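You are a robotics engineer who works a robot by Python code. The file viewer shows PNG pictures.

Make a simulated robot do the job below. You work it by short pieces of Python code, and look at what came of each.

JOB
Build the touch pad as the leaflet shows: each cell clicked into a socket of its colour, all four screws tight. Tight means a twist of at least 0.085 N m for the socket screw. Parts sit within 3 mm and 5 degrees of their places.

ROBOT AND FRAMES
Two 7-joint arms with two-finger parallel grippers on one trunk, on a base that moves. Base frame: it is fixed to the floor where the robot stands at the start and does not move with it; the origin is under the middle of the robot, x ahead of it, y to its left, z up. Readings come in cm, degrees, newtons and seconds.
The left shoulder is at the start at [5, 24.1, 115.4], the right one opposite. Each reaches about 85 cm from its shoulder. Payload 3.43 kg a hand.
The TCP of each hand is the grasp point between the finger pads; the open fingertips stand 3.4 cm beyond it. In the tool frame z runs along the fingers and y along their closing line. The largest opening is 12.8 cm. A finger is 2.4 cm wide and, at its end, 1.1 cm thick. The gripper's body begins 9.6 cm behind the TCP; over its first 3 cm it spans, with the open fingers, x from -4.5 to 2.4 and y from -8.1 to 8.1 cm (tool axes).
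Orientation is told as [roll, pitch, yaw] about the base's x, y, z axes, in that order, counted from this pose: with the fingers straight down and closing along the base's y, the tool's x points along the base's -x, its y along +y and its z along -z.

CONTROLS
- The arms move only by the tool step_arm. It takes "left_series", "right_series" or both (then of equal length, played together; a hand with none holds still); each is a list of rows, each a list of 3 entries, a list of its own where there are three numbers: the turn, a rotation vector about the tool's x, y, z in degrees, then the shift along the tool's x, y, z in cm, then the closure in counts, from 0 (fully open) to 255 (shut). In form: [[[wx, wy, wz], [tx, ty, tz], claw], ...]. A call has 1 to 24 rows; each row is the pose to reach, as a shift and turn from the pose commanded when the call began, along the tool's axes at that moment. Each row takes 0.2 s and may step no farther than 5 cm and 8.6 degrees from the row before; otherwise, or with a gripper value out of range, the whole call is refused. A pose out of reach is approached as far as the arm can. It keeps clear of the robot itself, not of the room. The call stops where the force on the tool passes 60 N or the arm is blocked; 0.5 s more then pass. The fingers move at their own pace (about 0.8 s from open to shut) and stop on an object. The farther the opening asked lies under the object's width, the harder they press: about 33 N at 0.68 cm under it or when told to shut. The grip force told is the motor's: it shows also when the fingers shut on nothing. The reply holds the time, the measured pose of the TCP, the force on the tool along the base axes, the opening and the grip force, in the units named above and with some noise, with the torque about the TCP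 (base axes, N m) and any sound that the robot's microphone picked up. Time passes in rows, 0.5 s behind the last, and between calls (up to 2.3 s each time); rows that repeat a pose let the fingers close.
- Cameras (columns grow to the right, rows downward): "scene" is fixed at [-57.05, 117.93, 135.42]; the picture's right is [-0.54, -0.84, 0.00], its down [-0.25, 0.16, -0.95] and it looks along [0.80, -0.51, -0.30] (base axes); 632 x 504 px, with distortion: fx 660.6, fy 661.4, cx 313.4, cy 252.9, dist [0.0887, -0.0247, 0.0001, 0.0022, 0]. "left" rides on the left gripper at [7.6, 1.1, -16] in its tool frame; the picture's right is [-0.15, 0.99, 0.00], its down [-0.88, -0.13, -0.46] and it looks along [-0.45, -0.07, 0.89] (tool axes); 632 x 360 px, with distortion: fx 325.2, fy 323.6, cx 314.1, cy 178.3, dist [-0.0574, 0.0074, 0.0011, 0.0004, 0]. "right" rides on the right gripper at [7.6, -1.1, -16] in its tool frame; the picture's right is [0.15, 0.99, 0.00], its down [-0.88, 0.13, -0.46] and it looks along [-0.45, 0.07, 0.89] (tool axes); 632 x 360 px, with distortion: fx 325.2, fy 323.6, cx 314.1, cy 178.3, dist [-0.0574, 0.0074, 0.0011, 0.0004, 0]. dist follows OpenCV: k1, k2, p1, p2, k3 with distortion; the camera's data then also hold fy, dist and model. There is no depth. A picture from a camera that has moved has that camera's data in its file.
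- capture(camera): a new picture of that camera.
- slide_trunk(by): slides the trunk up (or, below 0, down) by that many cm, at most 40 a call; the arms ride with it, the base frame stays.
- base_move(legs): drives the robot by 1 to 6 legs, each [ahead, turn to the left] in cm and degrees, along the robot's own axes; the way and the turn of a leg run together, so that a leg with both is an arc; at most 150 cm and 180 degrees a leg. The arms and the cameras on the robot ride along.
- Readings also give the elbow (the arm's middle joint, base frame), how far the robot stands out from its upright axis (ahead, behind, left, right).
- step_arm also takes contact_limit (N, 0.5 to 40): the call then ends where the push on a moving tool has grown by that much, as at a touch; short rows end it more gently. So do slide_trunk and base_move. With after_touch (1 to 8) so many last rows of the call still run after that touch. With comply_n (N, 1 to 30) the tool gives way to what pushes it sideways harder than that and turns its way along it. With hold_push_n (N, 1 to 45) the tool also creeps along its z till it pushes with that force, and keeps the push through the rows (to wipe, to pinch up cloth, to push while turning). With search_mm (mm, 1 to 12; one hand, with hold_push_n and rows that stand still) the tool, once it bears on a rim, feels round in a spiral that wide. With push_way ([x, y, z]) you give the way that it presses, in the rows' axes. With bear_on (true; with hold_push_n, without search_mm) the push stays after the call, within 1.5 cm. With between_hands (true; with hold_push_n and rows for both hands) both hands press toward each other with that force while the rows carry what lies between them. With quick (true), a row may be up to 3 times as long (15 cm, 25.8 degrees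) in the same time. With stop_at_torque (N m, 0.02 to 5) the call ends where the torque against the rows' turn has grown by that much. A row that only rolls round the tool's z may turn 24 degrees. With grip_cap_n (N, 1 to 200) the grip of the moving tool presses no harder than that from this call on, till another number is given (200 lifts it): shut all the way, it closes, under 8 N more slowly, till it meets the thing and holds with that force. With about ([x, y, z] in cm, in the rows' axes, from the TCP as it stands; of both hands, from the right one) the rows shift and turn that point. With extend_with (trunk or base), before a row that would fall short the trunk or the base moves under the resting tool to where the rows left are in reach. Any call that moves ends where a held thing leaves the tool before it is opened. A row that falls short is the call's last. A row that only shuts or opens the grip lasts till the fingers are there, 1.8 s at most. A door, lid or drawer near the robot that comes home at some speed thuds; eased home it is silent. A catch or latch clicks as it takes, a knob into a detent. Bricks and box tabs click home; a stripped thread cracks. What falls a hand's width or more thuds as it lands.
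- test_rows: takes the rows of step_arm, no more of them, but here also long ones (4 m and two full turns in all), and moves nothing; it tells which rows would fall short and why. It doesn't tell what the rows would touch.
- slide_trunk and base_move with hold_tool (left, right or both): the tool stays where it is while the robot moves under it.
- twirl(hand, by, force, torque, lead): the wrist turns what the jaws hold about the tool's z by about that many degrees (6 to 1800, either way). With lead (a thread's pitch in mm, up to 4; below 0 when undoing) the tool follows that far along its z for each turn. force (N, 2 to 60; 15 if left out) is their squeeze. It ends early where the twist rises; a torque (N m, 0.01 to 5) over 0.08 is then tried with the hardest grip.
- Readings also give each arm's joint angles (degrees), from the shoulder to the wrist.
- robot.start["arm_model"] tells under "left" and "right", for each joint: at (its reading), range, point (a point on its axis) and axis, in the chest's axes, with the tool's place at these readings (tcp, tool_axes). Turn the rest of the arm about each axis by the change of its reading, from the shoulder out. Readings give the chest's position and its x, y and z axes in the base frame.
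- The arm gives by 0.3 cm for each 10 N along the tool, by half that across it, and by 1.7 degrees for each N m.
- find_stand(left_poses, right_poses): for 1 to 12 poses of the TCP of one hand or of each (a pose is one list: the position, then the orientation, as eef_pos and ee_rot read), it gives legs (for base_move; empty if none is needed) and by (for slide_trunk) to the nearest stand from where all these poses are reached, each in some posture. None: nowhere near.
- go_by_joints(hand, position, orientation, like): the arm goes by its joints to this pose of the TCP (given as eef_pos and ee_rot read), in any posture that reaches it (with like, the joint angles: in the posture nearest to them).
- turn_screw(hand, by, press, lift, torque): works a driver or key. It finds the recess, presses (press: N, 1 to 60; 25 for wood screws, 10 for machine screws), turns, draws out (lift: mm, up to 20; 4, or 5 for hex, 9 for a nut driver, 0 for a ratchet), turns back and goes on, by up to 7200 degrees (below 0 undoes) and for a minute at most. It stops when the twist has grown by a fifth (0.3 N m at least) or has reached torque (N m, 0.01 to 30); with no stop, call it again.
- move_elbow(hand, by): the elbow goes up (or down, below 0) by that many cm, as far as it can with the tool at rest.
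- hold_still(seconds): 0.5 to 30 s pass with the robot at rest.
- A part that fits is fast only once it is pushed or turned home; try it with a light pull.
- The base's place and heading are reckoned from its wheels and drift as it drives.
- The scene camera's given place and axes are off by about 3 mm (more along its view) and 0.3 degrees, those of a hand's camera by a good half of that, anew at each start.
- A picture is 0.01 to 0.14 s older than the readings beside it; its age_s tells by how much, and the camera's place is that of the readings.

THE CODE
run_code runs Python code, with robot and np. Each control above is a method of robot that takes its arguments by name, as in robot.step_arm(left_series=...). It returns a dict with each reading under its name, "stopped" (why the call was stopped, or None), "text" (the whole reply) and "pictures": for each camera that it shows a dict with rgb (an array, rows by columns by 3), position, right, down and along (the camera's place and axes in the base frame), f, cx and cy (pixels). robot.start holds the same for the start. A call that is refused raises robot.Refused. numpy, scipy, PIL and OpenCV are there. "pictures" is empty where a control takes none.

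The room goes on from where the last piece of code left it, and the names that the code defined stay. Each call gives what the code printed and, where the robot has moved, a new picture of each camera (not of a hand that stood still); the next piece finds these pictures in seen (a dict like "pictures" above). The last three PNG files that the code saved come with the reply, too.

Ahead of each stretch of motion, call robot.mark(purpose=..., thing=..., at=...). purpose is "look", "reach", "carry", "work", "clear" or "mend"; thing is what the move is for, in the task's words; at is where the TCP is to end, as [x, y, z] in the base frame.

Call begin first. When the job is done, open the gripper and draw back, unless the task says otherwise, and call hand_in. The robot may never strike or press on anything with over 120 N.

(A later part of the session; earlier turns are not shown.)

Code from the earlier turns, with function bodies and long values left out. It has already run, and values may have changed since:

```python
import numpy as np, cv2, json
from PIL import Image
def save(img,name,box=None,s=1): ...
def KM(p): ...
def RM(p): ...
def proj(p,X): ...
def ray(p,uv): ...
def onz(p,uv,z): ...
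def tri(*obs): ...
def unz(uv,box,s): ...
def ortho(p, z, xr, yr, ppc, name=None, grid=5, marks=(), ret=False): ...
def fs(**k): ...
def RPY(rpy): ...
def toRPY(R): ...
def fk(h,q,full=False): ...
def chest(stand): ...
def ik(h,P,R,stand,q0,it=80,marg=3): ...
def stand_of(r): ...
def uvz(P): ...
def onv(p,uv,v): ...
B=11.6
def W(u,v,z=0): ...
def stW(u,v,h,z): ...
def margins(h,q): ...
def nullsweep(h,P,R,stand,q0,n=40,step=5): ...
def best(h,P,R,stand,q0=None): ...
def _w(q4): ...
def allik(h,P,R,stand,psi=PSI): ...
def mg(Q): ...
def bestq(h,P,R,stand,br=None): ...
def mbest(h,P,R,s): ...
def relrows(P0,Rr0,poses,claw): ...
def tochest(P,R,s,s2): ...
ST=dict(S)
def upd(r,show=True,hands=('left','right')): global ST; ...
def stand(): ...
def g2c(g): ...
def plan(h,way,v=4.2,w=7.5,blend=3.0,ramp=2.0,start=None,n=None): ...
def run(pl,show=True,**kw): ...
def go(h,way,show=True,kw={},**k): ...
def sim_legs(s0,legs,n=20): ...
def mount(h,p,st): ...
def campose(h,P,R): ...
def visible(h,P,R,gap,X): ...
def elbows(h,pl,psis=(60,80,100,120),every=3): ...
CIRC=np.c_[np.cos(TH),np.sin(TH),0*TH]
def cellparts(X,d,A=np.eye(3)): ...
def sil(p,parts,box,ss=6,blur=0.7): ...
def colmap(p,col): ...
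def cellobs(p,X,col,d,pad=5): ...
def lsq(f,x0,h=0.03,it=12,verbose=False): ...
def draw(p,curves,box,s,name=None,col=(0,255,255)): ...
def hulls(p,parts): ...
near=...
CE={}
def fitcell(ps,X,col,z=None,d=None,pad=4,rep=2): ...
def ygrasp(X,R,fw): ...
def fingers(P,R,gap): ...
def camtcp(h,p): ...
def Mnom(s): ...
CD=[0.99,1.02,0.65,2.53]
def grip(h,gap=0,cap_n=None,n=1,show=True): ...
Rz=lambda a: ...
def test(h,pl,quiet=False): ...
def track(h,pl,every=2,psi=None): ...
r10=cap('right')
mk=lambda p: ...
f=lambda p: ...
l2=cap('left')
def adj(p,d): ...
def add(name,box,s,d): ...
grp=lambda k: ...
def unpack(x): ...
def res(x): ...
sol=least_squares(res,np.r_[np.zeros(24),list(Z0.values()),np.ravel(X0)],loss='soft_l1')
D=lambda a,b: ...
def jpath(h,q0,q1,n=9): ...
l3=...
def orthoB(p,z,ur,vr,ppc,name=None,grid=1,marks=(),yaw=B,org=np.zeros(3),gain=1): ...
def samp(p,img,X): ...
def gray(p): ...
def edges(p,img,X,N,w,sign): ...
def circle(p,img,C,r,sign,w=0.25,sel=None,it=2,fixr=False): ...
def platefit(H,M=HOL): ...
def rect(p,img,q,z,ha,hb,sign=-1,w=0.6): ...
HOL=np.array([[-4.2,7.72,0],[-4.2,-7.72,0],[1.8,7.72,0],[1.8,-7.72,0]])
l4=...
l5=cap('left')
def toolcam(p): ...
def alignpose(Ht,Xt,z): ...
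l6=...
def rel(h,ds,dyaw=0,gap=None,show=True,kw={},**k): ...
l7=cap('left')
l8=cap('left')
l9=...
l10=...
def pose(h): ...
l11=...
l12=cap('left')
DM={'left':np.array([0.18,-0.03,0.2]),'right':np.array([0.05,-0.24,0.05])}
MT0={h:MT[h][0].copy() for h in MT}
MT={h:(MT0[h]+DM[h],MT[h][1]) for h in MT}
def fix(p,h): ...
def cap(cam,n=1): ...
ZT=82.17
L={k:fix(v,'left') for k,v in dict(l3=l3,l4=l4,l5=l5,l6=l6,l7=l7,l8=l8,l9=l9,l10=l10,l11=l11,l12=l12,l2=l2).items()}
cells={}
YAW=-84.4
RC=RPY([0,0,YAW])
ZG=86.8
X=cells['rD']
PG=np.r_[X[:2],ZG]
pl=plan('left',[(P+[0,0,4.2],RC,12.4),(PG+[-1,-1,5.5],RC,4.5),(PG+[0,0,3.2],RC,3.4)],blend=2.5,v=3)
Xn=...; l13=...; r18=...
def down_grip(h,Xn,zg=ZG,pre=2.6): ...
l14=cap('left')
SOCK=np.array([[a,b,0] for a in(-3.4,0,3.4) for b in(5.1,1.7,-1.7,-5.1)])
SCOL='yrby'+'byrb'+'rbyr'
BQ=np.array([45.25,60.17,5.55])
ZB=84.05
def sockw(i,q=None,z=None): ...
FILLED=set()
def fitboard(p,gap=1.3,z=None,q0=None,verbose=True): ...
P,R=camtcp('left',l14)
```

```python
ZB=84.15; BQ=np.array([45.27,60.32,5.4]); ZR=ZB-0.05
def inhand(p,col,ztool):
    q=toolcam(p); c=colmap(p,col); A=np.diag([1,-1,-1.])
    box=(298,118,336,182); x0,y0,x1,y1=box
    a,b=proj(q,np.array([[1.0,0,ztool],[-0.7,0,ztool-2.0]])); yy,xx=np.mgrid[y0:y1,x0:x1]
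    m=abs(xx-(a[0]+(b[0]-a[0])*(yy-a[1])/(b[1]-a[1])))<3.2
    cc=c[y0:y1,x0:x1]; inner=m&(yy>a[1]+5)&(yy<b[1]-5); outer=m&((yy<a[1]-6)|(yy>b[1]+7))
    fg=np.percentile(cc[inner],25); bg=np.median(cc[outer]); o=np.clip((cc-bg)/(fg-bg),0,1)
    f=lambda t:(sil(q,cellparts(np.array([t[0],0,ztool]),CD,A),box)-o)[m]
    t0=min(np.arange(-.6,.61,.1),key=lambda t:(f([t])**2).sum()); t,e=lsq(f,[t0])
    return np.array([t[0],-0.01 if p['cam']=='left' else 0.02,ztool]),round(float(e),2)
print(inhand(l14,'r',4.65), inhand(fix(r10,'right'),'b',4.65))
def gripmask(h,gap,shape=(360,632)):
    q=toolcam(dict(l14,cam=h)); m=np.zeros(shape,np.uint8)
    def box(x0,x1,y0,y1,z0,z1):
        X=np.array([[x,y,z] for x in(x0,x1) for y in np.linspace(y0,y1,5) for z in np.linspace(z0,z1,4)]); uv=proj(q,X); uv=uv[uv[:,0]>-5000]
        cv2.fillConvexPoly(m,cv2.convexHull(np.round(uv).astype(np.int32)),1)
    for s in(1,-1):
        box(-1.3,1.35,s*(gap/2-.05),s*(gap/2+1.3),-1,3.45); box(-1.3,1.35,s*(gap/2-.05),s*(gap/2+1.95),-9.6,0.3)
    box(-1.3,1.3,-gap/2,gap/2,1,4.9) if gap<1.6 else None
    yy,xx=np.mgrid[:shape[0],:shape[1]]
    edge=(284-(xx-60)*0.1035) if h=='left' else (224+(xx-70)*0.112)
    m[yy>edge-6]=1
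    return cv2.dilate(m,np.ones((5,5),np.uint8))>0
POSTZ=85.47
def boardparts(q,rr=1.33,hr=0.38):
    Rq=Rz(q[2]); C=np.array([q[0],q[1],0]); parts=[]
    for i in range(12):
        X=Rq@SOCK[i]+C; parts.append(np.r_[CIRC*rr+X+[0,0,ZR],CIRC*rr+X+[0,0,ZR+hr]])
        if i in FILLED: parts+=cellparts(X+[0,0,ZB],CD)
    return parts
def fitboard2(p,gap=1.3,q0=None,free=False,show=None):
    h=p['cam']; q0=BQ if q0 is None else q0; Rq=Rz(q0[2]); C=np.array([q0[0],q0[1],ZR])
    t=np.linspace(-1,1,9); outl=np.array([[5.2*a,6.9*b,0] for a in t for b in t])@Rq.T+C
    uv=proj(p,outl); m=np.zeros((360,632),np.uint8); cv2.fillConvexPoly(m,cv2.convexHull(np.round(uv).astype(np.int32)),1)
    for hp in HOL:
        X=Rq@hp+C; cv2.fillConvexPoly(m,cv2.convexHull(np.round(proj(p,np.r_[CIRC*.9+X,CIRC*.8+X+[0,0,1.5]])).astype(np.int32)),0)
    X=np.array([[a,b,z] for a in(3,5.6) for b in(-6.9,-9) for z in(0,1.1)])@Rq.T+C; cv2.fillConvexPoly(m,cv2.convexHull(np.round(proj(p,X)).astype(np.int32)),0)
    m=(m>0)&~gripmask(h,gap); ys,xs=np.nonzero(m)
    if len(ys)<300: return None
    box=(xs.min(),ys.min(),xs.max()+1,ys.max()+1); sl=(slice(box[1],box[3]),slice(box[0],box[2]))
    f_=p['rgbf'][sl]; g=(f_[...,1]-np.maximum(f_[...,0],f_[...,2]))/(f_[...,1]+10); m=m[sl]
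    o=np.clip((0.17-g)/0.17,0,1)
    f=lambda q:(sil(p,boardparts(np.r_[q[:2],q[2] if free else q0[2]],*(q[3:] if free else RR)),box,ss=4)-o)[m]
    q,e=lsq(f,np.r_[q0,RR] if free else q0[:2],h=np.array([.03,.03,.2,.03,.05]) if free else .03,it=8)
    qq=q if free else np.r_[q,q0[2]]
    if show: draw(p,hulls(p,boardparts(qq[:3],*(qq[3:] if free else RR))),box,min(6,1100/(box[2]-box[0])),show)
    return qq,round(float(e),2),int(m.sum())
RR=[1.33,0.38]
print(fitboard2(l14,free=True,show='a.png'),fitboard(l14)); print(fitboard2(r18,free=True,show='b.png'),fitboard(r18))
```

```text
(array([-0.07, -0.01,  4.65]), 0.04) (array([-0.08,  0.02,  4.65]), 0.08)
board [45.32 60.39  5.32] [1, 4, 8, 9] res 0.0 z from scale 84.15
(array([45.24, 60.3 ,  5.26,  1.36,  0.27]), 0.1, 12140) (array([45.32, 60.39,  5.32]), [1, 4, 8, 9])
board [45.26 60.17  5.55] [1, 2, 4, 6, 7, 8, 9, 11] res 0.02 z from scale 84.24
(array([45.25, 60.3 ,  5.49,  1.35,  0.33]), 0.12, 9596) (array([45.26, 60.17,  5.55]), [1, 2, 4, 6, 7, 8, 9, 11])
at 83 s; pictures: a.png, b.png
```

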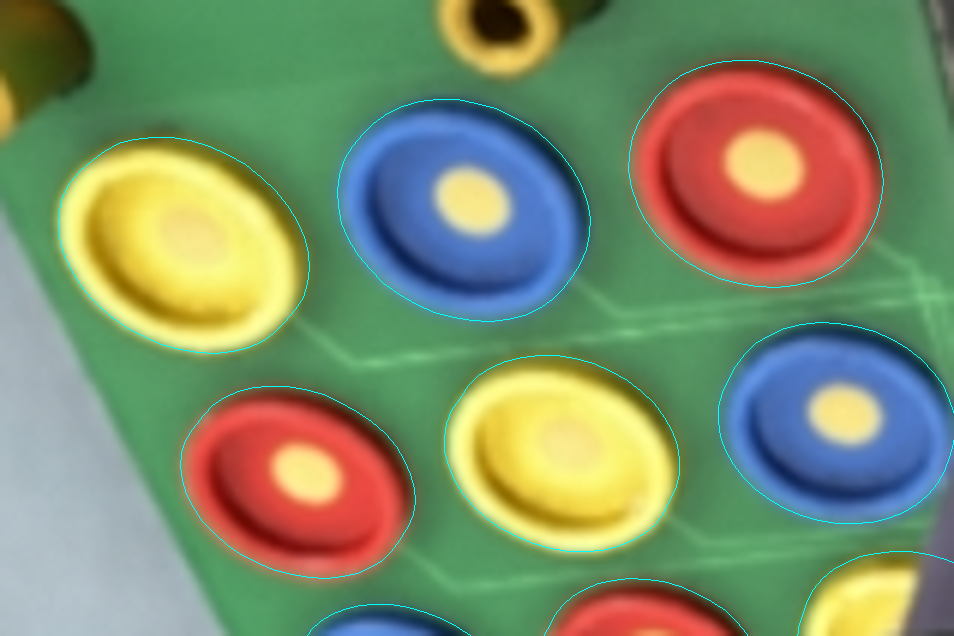

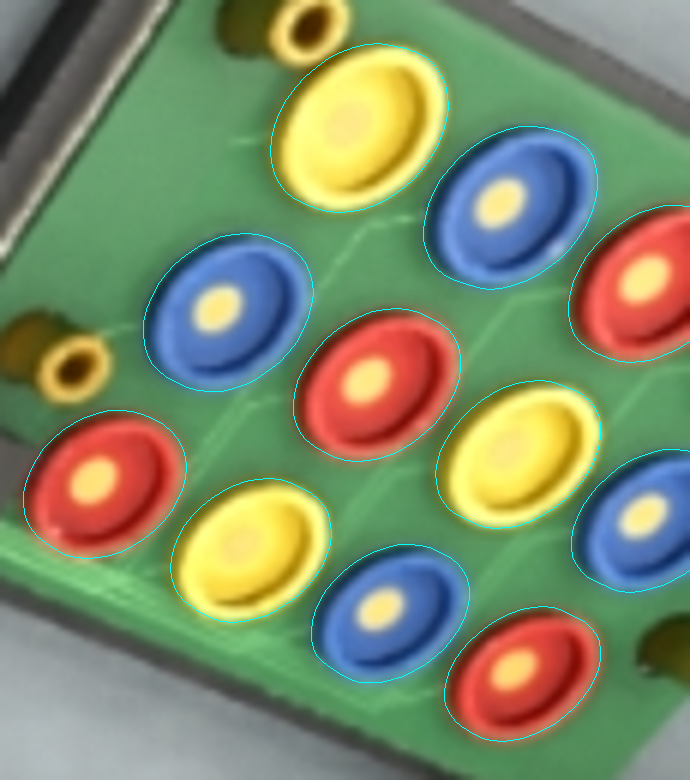

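```python
ZR=ZB+0.05; RR=[1.35,0.36]; BQ=np.array([45.29,60.33,5.35])
HELD={}; HELD['left']=inhand(l14,'r',4.65)[0]
ZH=89.9
def carry(h,i,Rt,zc=93.0,show=True):
    P,R=pose(h); PT_=sockw(i)-Rt@HELD[h]; PT_[2]=ZH
    d=PT_-P; d[2]=0; d/=np.linalg.norm(d)
    pl=plan(h,[(np.r_[P[:2],zc-1.5]+d*0.3,R),(np.r_[P[:2],zc]+d*2.5,R),(np.r_[PT_[:2],zc]-d*1.2,Rt),(PT_,Rt)],blend=2.5,v=3.5)
    if not test(h,pl,True): return None
    robot.mark(purpose='carry',thing={'r':'red','b':'blue','y':'yellow'}[SCOL[i]]+' cell',at=(PT_-[0,0,1.1]).tolist())
    return run({h:pl},show)
def offset(h,i,show='a.png'):
    p=cap(h); P,R=camtcp(h,p); a=fitboard2(p); q2=fitboard(p,q0=a[0])[0]; 
    X=P+R@HELD[h]; o1=Rz(-B)@(sockw(i,a[0])-X); o2=None if q2 is None else Rz(-B)@(sockw(i,q2)-X)
    print('rings',a,'off',o1,'pads off',o2,'tilt',toRPY(R))
    if show:
        draw(p,hulls(p,boardparts(a[0],*RR))+hulls(p,cellparts(X,CD)),(170,20,470,260),4,show)
    return o1,o2
r=carry('left',11,RC); o=offset('left',11)
```

```text
t 85.3 stopped: None ["left joints allow a turn about the tool's z of: [150.0, -190.0]", 'stops so far: 1'] base [17.19, 34.57, 18.7] chest [17.15, 34.58, 115.14]
  left [49.2, 55.77, 89.8] [-0.1, 0.1, -84.8] F [0.3, -0.7, 0.2] T [0.02, -0.01, -0.03] gap 1.25 33.1 q [86, 33, -90, 117, 87, -90, -20] elb [ 51.  73. 114.]
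board [45.45 60.35  5.37] [1, 2, 6, 7, 9] res 0.03 z from scale 83.98
rings (array([45.46, 60.34,  5.35]), 0.1, 25019) off [ 0.06 -0.13 -0.93] pads off [ 0.05 -0.12 -0.93] tilt [ -0.09  -0.03 -84.69]
at 85 s; pictures: scene, left, a.png
```

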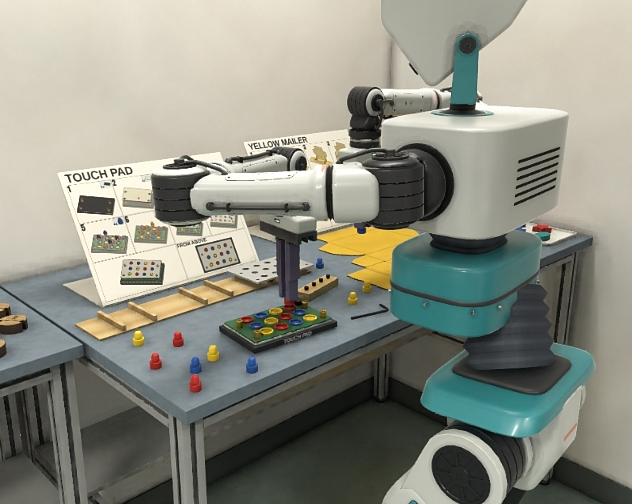

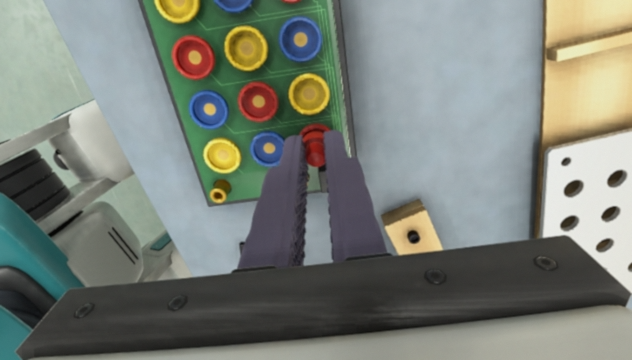

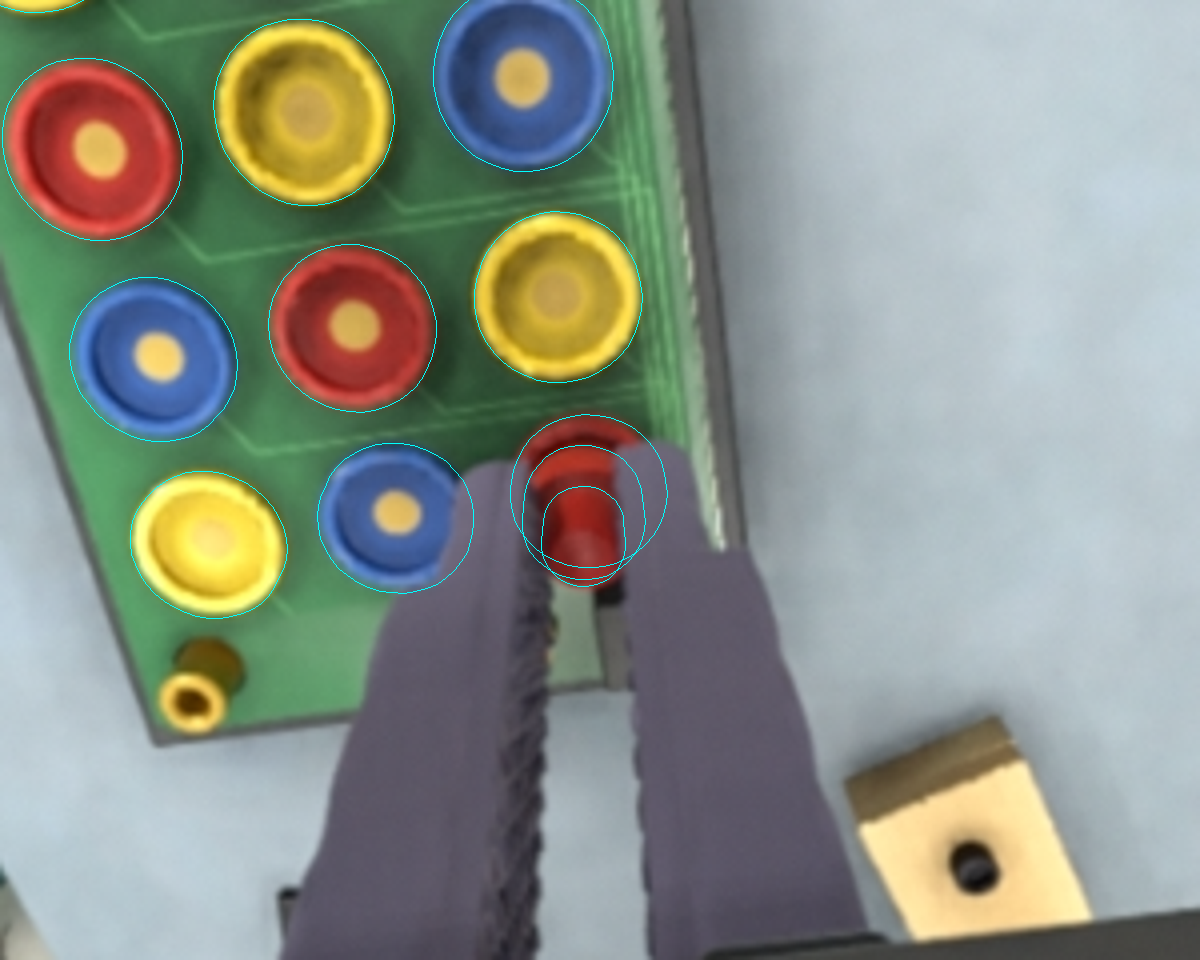

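```python
robot.mark(purpose='work',thing='red cell',at=(sockw(11)+[0,0,4.6]).tolist())
d=o[0]
r=rel('left',[[d[0],d[1],-0.3],[d[0],d[1],-1.7]],v=0.2,ramp=1,blend=0,kw=dict(contact_limit=18))
print(r['text']); print(pose('left')[0])
o=offset('left',11); r19=cap('right'); save(r19['rgb'],'b.png',(470,60,632,220),6)
```

```text
t 88.1 stopped: stopped in row 10 (left hand): the force on the tool changed by as much as was asked; the commanded pose now lies on the row's line, as far along as the tool got ["left joints allow a turn about the tool's z of: [150.0, -190.0]", 'heard: snap', 'stops so far: 1', "stopped in row 10 (left hand): the force on the tool changed by as much as was asked; the commanded pose now lies on the row's line, as far along as the tool got"] base [17.19, 34.57, 18.7] chest [17.06, 34.52, 115.28]
  left [49.18, 55.63, 88.88] [0.0, 0.2, -84.8] F [0.1, -0.4, 2.0] T [0.04, 0.01, 0.02] gap 1.25 32.8 q [86, 33, -91, 117, 86, -89, -20] elb [ 51.  73. 113.]
clock: 88.1
left_eef_pos: [49.18, 55.63, 88.88]
left_ee_rot: [0.0, 0.2, -84.8]
left_force: [0.1, -0.4, 2.0]
left_ft_torque: [0.04, 0.01, 0.02]
left_finger_gap: 1.25
left_grip_force: 32.8
left_joint angles: [86.0, 32.8, -91.1, 116.6, 85.5, -88.7, -19.6]
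left_elbow: [34.76, 82.08, 113.29]
right_eef_pos: [55.61, 33.08, 99.71]
right_ee_rot: [-0.3, -0.1, 18.6]
right_force: [0.1, 0.4, 0.0]
right_ft_torque: [-0.03, 0.0, 0.0]
right_finger_gap: 1.21
right_grip_force: 33.6
right_joint angles: [102.3, 41.0, -87.4, 121.1, -76.6, 94.5, -98.9]
right_elbow: [58.56, 3.16, 120.7]
left joints allow a turn about the tool's z of: [150.0, -190.0]
trunk travel left (down, up): [-32.4, 7.7]
robot x, y, heading: [17.19, 34.57, 18.7]
stands out: [44.1, 28.0, 44.9, 48.8]
chest position: [17.06, 34.52, 115.28]
chest axes: [[0.9464, 0.323, 0.0001], [-0.323, 0.9464, 0.0], [-0.0001, 0.0, 1.0]]
heard: snap
stops so far: 1
stopped in row 10 (left hand): the force on the tool changed by as much as was asked; the commanded pose now lies on the row's line, as far along as the tool got
[49.21 55.65 88.89]
board [45.36 60.32  5.41] [1, 2, 6, 7, 9] res 0.01 z from scale 84.14
rings (array([45.37, 60.33,  5.35]), 0.08, 26367) off [-0.01 -0.03 -0.09] pads off [-0.01 -0.03 -0.09] tilt [ -0.03  -0.01 -84.65]
at 88 s; pictures: scene, left, a.png, b.png
```

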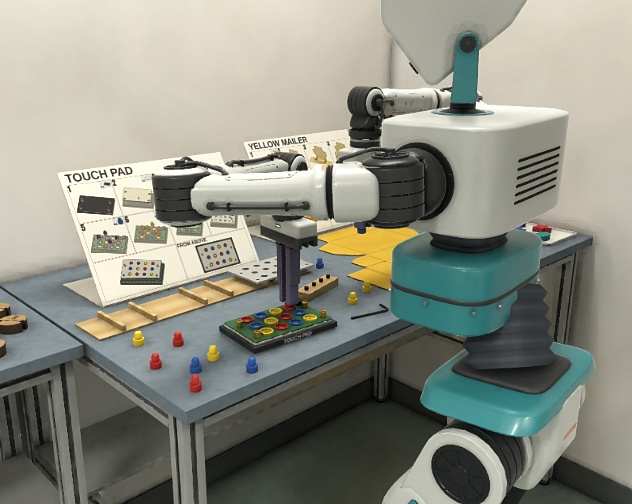

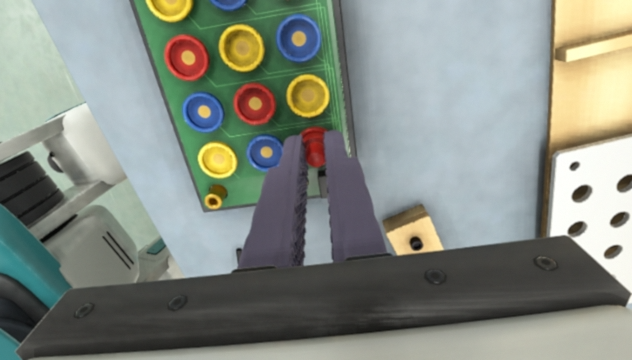

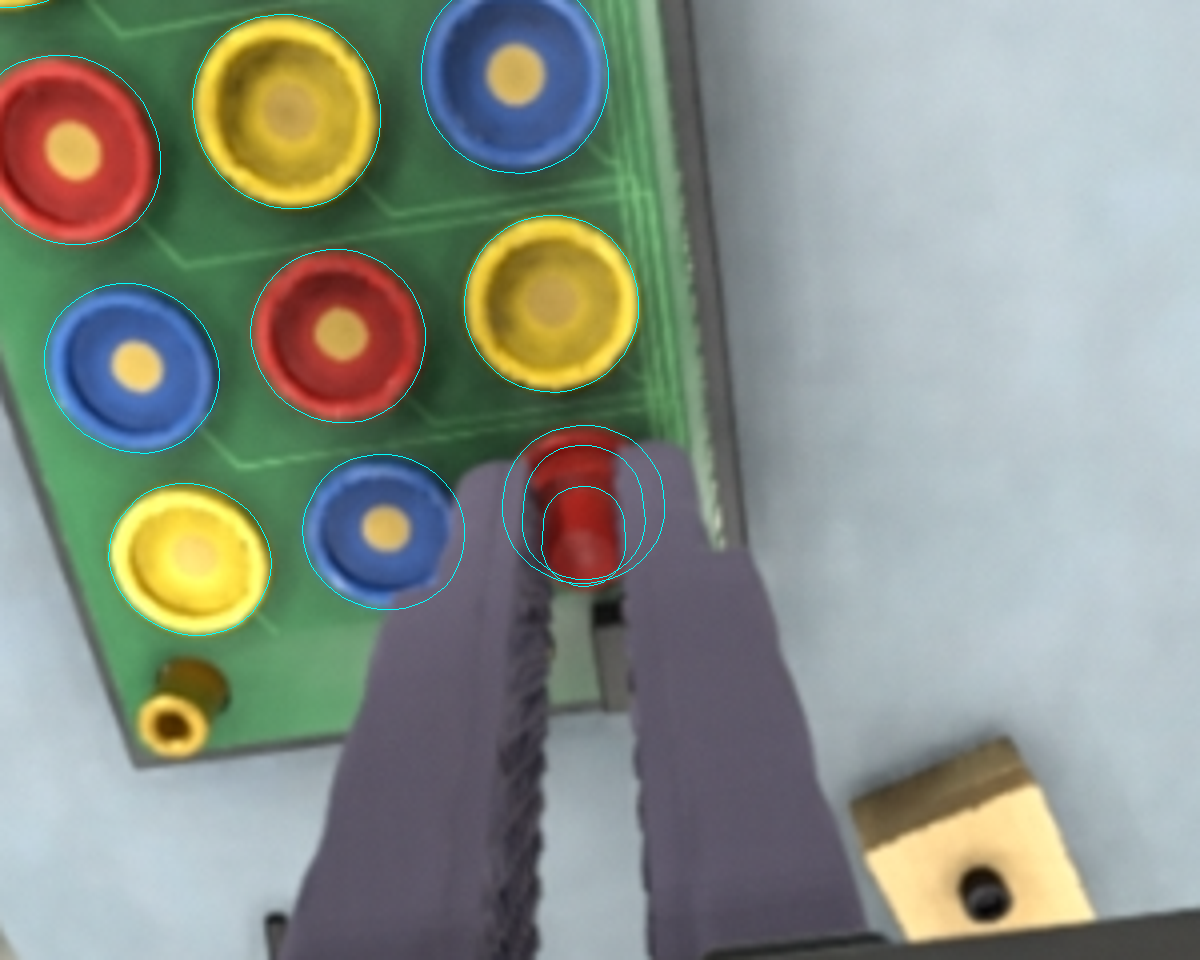

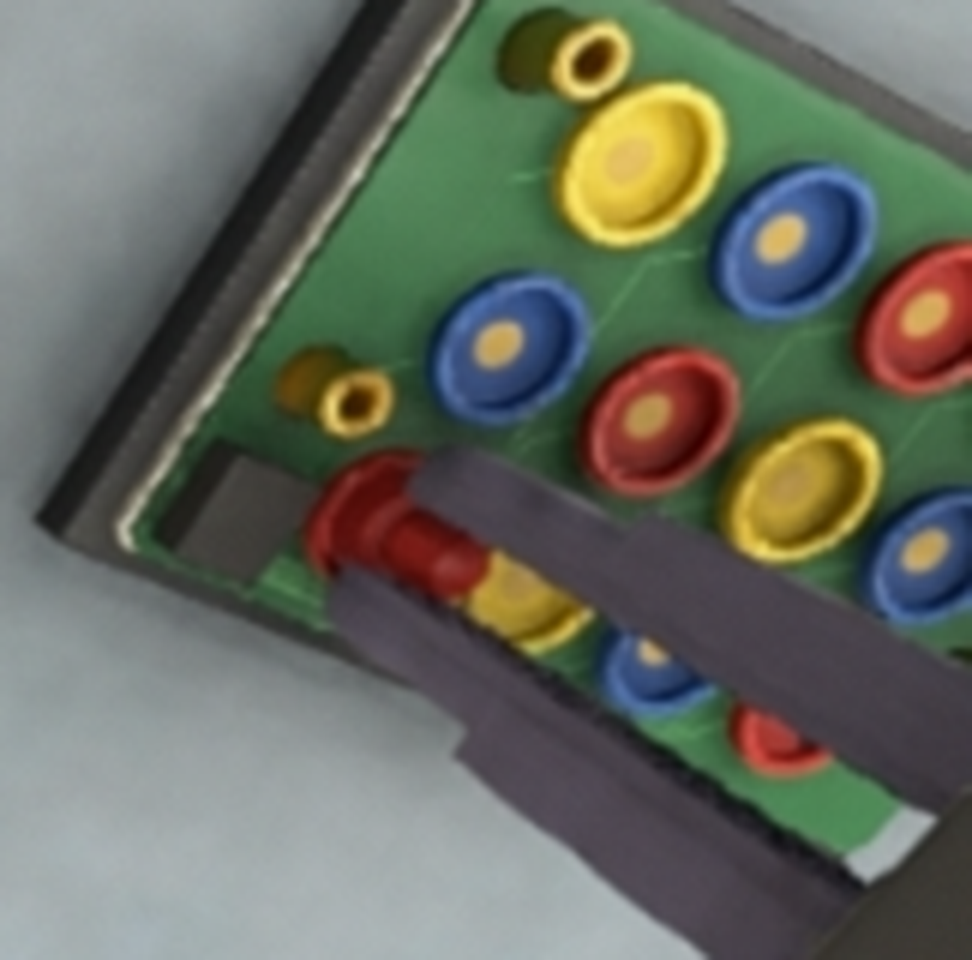

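```python
r=rel('left',[0,0,0.25],v=0.12,ramp=1,kw=dict(contact_limit=3))
r20=cap('right'); p=cap('left'); P,R=camtcp('left',p)
print(fitboard(r19)[0],fitboard(r20)[0]); q=fitboard(p)[0]; print(P[2])
pl_=seen['left']; 
d=np.abs(r20['rgbf']-r19['rgbf']).mean(-1); save(np.clip(d*4,0,255).astype(np.uint8),'a.png',(470,30,632,220),4)
```

```text
t 89.0 stopped: None ["left joints allow a turn about the tool's z of: [150.0, -190.0]", 'stops so far: 1'] base [17.19, 34.57, 18.7] chest [17.07, 34.53, 115.28]
  left [49.13, 55.62, 88.88] [0.0, 0.1, -84.8] F [-0.4, 0.8, -1.0] T [-0.04, -0.02, 0.0] gap 1.25 33.0 q [86, 33, -91, 117, 86, -89, -19] elb [ 51.  73. 113.]
board [45.26 60.24  6.59] [1, 2, 4, 6, 7, 11] res 0.25 z from scale 83.87
board [45.26 60.11  5.61] [1, 2, 4, 6, 7, 9] res 0.07 z from scale 84.29
[45.26 60.24  6.59] [45.26 60.11  5.61]
board [45.3  60.34  5.41] [1, 2, 6, 7, 9] res 0.01 z from scale 84.09
88.86303864563963
at 89 s; pictures: scene, a.png
```

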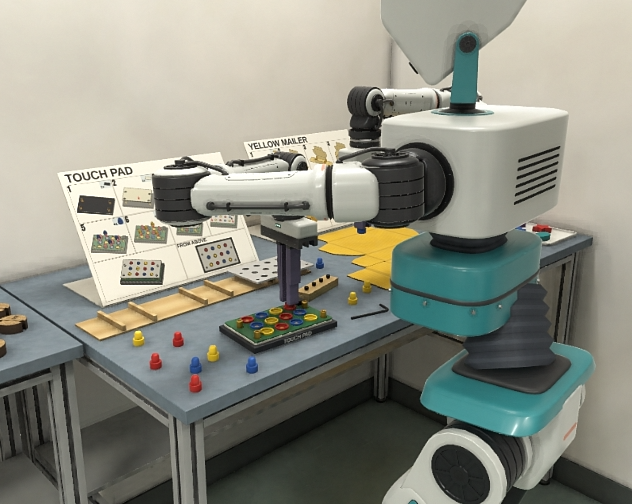

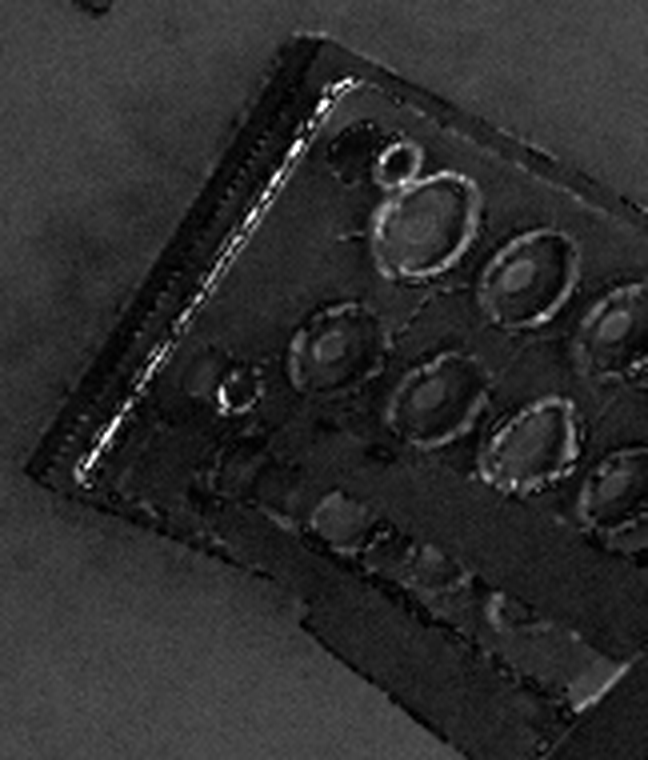

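```python
r=rel('left',[0,0,0.28],v=0.14,ramp=1,kw=dict(contact_limit=3))
r21=cap('right'); p=cap('left'); P,R=camtcp('left',p)
print(fitboard(r21)[0]); q=fitboard(p)[0]; print(P[2])
a=Image.fromarray(r19['rgb']).crop((480,60,620,220)).resize((700,800),Image.BICUBIC); b=Image.fromarray(r21['rgb']).crop((480,60,620,220)).resize((700,800),Image.BICUBIC)
I=Image.new('RGB',(1400,800)); I.paste(a,(0,0)); I.paste(b,(700,0)); I.save('a.png')
```

```text
t 90.3 stopped: None ["left joints allow a turn about the tool's z of: [150.0, -190.0]", 'stops so far: 1'] base [17.19, 34.57, 18.7] chest [17.07, 34.53, 115.29]
  left [49.2, 55.55, 89.17] [0.2, 0.0, -84.7] F [0.7, -0.8, -0.9] T [-0.06, -0.06, 0.03] gap 1.25 33.1 q [86, 33, -91, 117, 86, -89, -19] elb [ 50.  73. 114.]
board [45.18 60.41  5.73] [1, 2, 4, 6, 7] res 0.05 z from scale 84.45
[45.18 60.41  5.73]
board [45.18 60.26  5.43] [1, 2, 6, 7, 9] res 0.07 z from scale 84.47
89.25008635906174
at 90 s; pictures: scene, left, a.png
```

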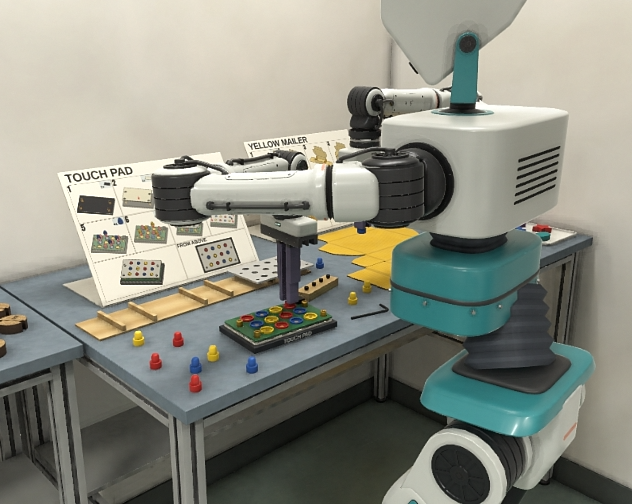

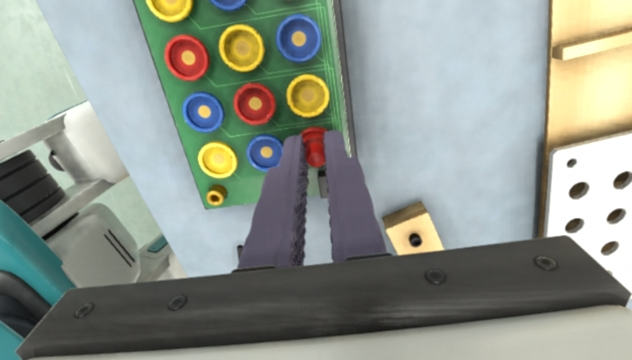

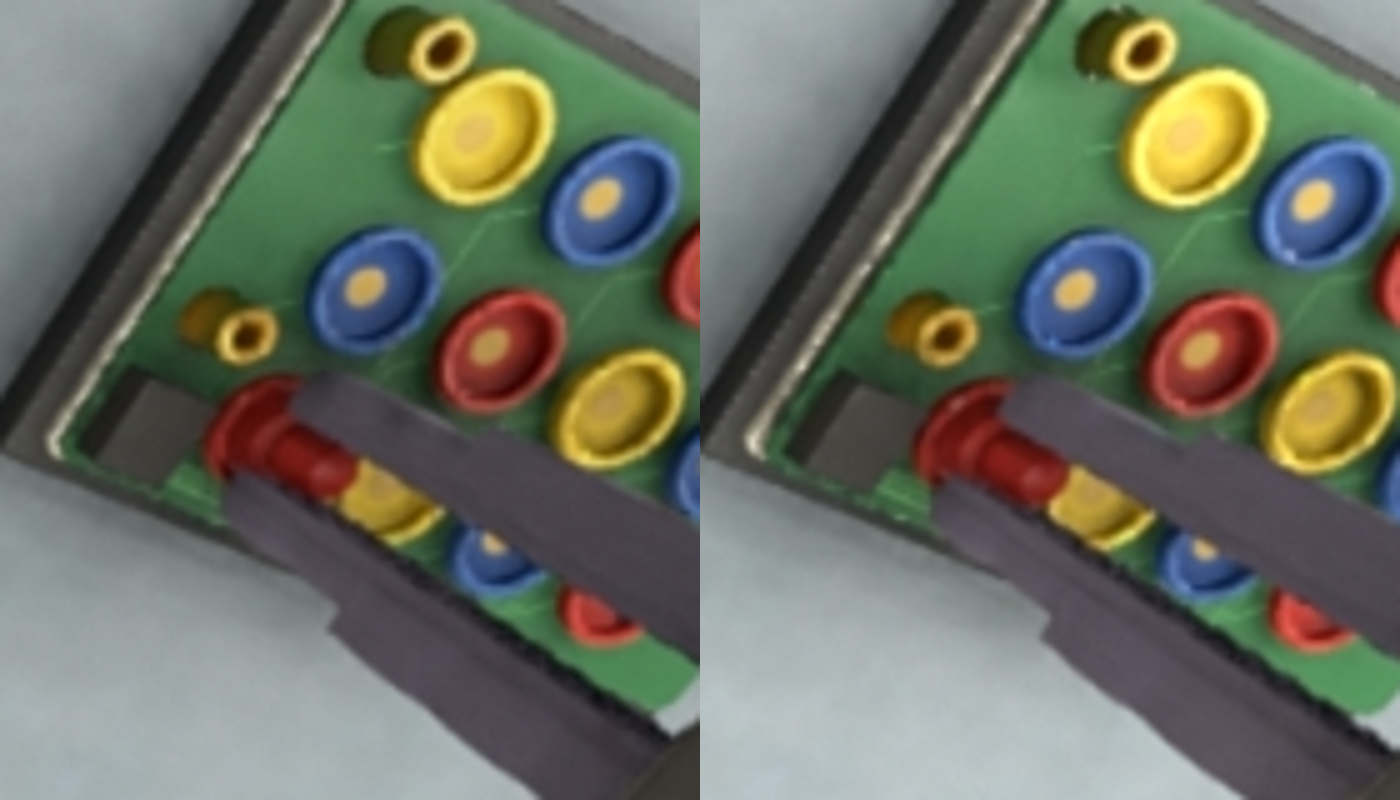

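```python
r=rel('left',[0,0,-0.7],v=0.2,ramp=1,kw=dict(contact_limit=4))
FILLED.add(11)
cells.update({'rA':np.array([32.33,82.98,ZT]),'rB':np.array([43.2,85.68,ZT]),'rC':np.array([49.42,79.27,ZT]),'bA':np.array([33.07,72.47,ZT]),'bB':np.array([38.15,80.5,ZT]),'yA':np.array([40.65,76.22,ZT]),'yB':np.array([53.65,85.21,ZT])})
NAME={'r':'red cell','b':'blue cell','y':'yellow cell'}
def fetchplan(h,key,Rt,zc=92.0,zg=ZG,stop=0):
    P,R=pose(h); PG=np.r_[cells[key][:2],zg+stop]; d=PG-P; d[2]=0; d/=np.linalg.norm(d)
    return plan(h,[(np.r_[P[:2],zc-0.6],R,None),(np.r_[P[:2],zc+0.5]+d*2.5,R,3.4),(np.r_[PG[:2],zc]-d*1.5,Rt,3.4),(np.r_[PG[:2],max(zg+3,zg+stop+0.5)],Rt,3.4),(PG,Rt,3.4)],blend=2,v=3.5),PG
def release(h,thing):
    robot.mark(purpose='clear',thing=thing,at=(pose(h)[0]+[0,0,3]).tolist()); return grip(h,2.3,show=False)
def fetch(h,key,Rt,zg=ZG):
    pl,PG=fetchplan(h,key,Rt,zg=zg)
    if not test(h,pl,True): return False
    robot.mark(purpose='reach',thing=NAME[key[0]],at=PG.tolist())
    r=run({h:pl},False)
    if r['stopped'] or 'out of reach' in r['text']: print(r['text']); return False
    return take(h,key)
def take(h,key):
    p=cap(h); P,R=camtcp(h,p); X,e=fitcell([p],cells[key],key[0],ZT); t=R.T@(X-P); print('cell in hand frame',t,e)
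    if abs(t[0])>0.5 or abs(t[1])>0.5 or abs(t[2]-4.63)>0.25: return False
    r=grip(h,0); p=cap(h); z=pose(h)[0][2]-ZT; HELD[h],e=inhand(p,key[0],z); print('held',HELD[h],e)
    return 1.1<ST[h+'_finger_gap']<1.4 and e<0.2
release('left','red cell')
ok=fetch('left','rC',RC)
if ok: r=carry('left',6,RC); o=offset('left',6)
```

```text
t 91.9 stopped: stopped in row 5 (left hand): the force on the tool changed by as much as was asked; the commanded pose now lies on the row's line, as far along as the tool got ["left joints allow a turn about the tool's z of: [150.0, -190.0]", 'stops so far: 1', "stopped in row 5 (left hand): the force on the tool changed by as much as was asked; the commanded pose now lies on the row's line, as far along as the tool got"] base [17.19, 34.57, 18.7] chest [17.06, 34.52, 115.28]
  left [49.19, 55.61, 88.9] [0.1, 0.1, -84.7] F [0.0, -0.6, 0.4] T [0.03, 0.01, 0.01] gap 1.25 32.7 q [86, 33, -91, 117, 85, -89, -20] elb [ 51.  73. 114.]
cell in hand frame [-0.09  0.09  4.58] 0.093
t 96.0 stopped: None ["left joints allow a turn about the tool's z of: [110.0, -230.0]", 'stops so far: 1'] base [17.19, 34.57, 18.7] chest [17.08, 34.42, 115.36]
  left [49.29, 79.38, 86.62] [-0.1, 0.0, -84.3] F [0.2, -0.1, -0.1] T [0.0, -0.03, -0.01] gap 1.25 33.2 q [83, 62, -90, 103, 85, -85, -61] elb [ 39.  83. 113.]
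held [-0.06 -0.01  4.52] 0.04
t 98.6 stopped: None ["left joints allow a turn about the tool's z of: [150.0, -190.0]", 'stops so far: 1'] base [17.19, 34.57, 18.7] chest [17.13, 34.52, 115.14]
  left [45.51, 58.69, 90.04] [-0.1, 0.0, -84.3] F [0.8, 0.8, -0.2] T [-0.01, 0.02, 0.02] gap 1.25 32.9 q [87, 42, -90, 125, 87, -90, -20] elb [ 47.  77. 114.]
board [45.31 60.24  5.58] [1, 2, 4, 8, 9] res 0.01 z from scale 84.1
rings (array([45.3 , 60.24,  5.35]), 0.09, 22781) off [-0.08 -0.09 -1.35] pads off [-0.07 -0.09 -1.35] tilt [ -0.14  -0.1  -84.08]
at 99 s; pictures: scene, left, a.png
```

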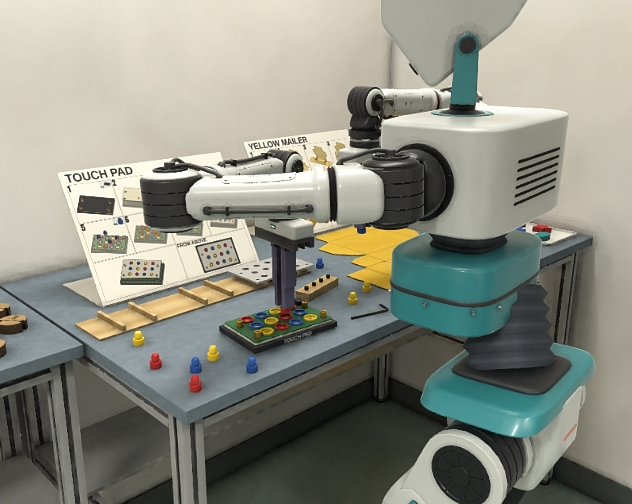

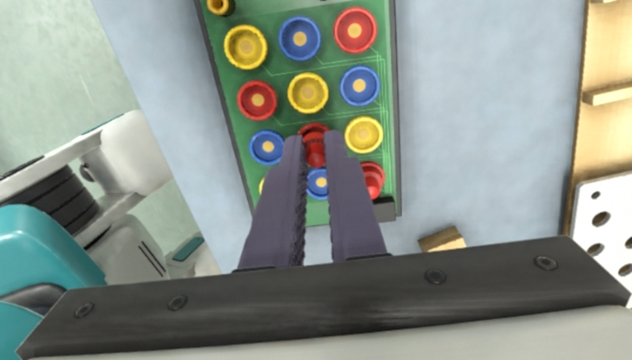

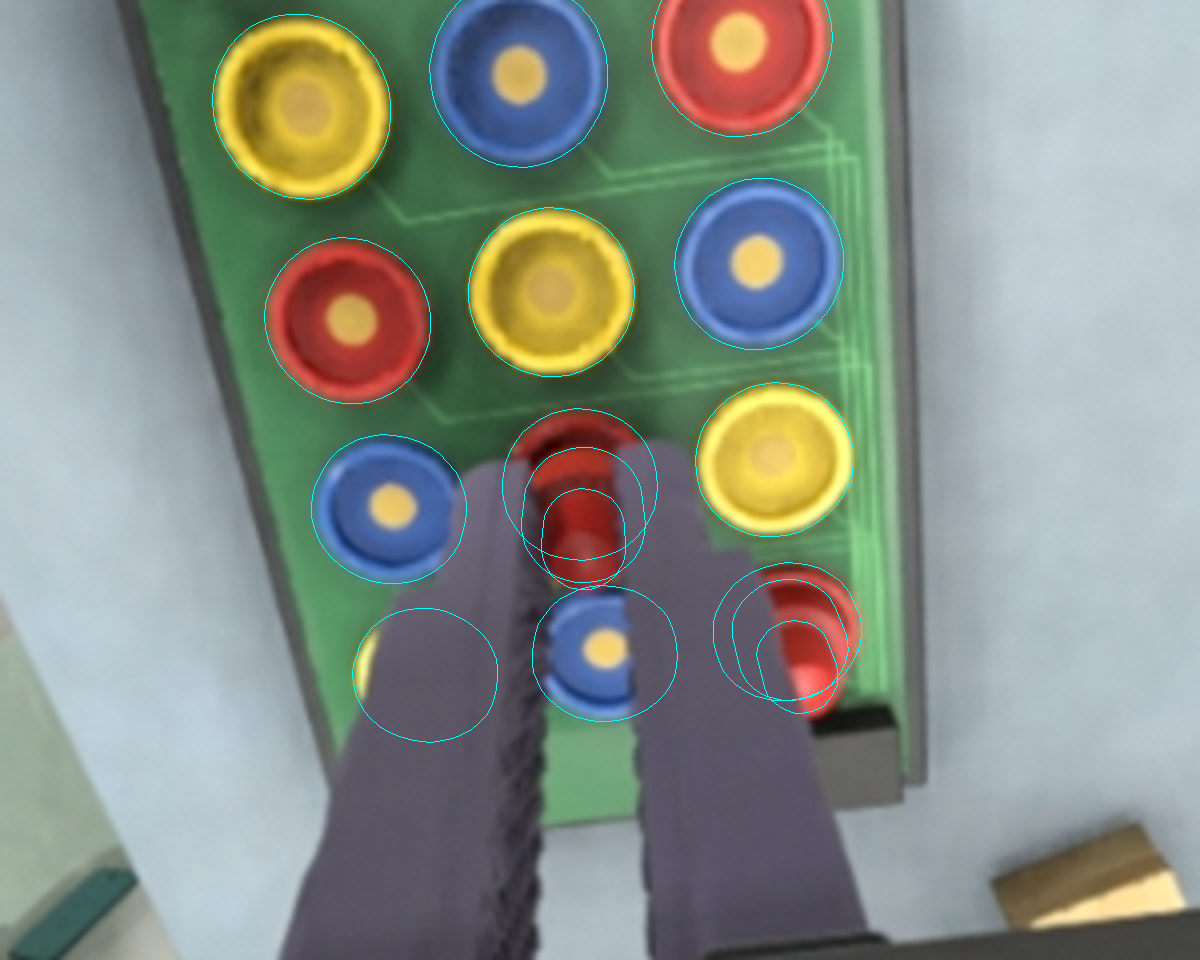

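```python
def press(h,i,d):
    robot.mark(purpose='work',thing=NAME[SCOL[i]],at=(sockw(i)+[0,0,4.6]).tolist())
    dz=d[2]
    r=rel(h,[[d[0],d[1],min(-0.2,dz+0.75)],[d[0],d[1],dz-0.75]],v=0.22,ramp=1,blend=0,kw=dict(contact_limit=18),show=False)
    z=pose(h)[0][2]-HELD[h][2]; heard=[l for l in r['text'].split('\n') if 'heard' in l]
    print('press',i,heard,'stopped' if r['stopped'] else 'ran out','foot z',round(z,2),'F',r[h+'_force'],'T',r[h+'_ft_torque'])
    ok=any('snap' in l for l in heard) and z<ZB+0.3
    if ok: FILLED.add(i)
    return ok
def cycle(h,i,d,key,j,Rf,Rs):
    if not press(h,i,d): return None
    release(h,NAME[SCOL[i]])
    if not fetch(h,key,Rf,ZG+0.12): return None
    r=carry(h,j,Rs)
    return None if r is None or r['stopped'] else offset(h,j)
o=cycle('left',6,o[0],'rB',1,RC,RC)
```

```text
press 6 ['heard: snap'] stopped foot z 84.34 F [-0.2, 0.8, 1.7] T [-0.01, -0.06, -0.03]
cell in hand frame [-0.02 -0.38  4.49] 0.089
t 105.5 stopped: None ["left joints allow a turn about the tool's z of: [100.0, -240.0]", 'stops so far: 1'] base [17.19, 34.57, 18.7] chest [17.12, 34.53, 115.29]
  left [43.56, 85.77, 86.77] [0.0, 0.0, -84.8] F [0.6, -0.4, -0.6] T [0.0, 0.0, 0.0] gap 1.24 33.4 q [81, 75, -88, 105, 86, -84, -73] elb [ 32.  85. 113.]
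held [-0.03 -0.01  4.54] 0.05
t 108.2 stopped: None ["left joints allow a turn about the tool's z of: [150.0, -190.0]", 'stops so far: 1'] base [17.19, 34.57, 18.7] chest [17.15, 34.53, 114.55]
  left [41.67, 61.63, 90.17] [0.1, -0.1, -84.1] F [0.1, -0.4, -0.5] T [-0.04, -0.01, 0.06] gap 1.24 32.9 q [88, 52, -90, 134, 88, -90, -21] elb [ 44.  80. 114.]
board [45.29 60.27  5.61] [4, 8, 9] res 0.0 z from scale 84.13
rings (array([45.28, 60.27,  5.35]), 0.1, 18106) off [-0.02 -0.02 -1.46] pads off [-0.03 -0.03 -1.46] tilt [  0.14  -0.13 -84.14]
at 108 s; pictures: scene, left, a.png
```

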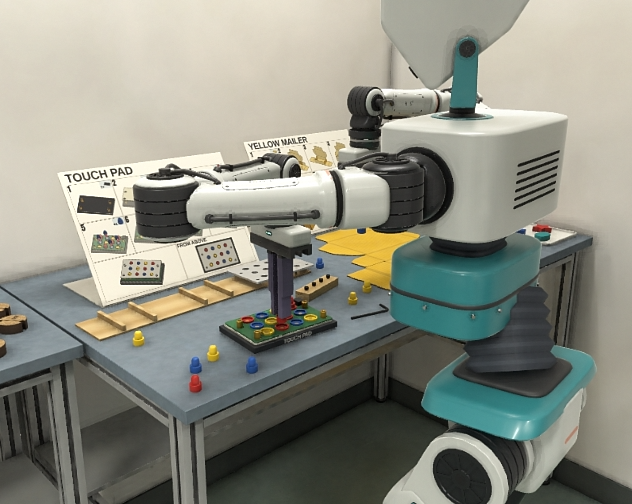

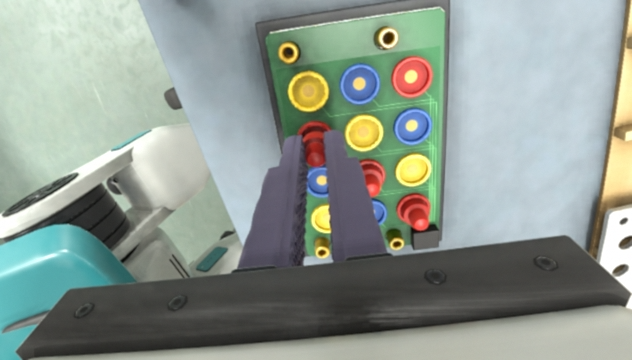

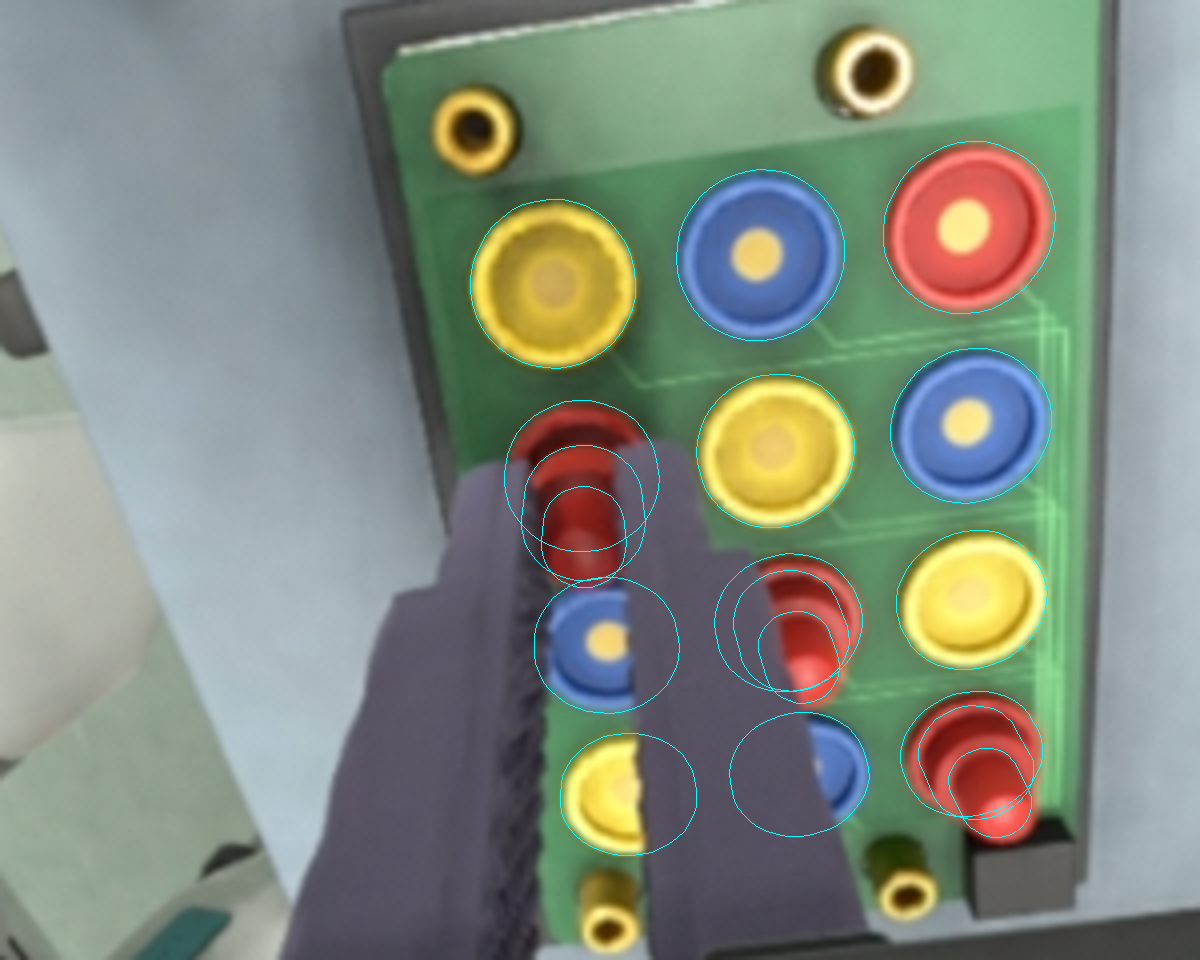

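```python
BQ=np.array([45.3,60.27,5.55])
o=cycle('left',1,o[0],'rA',8,RC,RC)
```

```text
press 1 ['heard: snap'] stopped foot z 84.26 F [0.4, 0.4, 1.3] T [0.0, 0.0, 0.01]
cell in hand frame [-0.   -0.1   4.56] 0.092
t 115.2 stopped: None ["left joints allow a turn about the tool's z of: [100.0, -240.0]", 'stops so far: 1'] base [17.19, 34.57, 18.7] chest [17.16, 34.53, 114.56]
  left [32.5, 82.91, 86.9] [-0.1, 0.0, -84.5] F [0.2, 1.1, -0.8] T [0.0, 0.06, 0.05] gap 1.2 32.6 q [80, 96, -89, 128, 85, -82, -71] elb [ 21.  86. 115.]
held [-0.03 -0.01  4.67] 0.05
t 117.8 stopped: None ["left joints allow a turn about the tool's z of: [130.0, -200.0]", 'stops so far: 1'] base [17.19, 34.57, 18.7] chest [17.09, 34.53, 114.88]
  left [48.24, 65.78, 90.04] [-0.1, 0.0, -84.5] F [-0.6, -0.6, -0.3] T [-0.01, 0.0, 0.01] gap 1.19 33.2 q [87, 50, -89, 118, 88, -90, -35] elb [ 44.  80. 113.]
board [45.41 60.2   7.39] [4, 8] res 0.12 z from scale 85.58
rings (array([45.13, 60.17,  5.55]), 0.13, 7061) off [-0.15  0.05 -1.24] pads off [-0.02  0.14 -1.24] tilt [ -0.06  -0.1  -84.57]
at 118 s; pictures: scene, left, a.png
```

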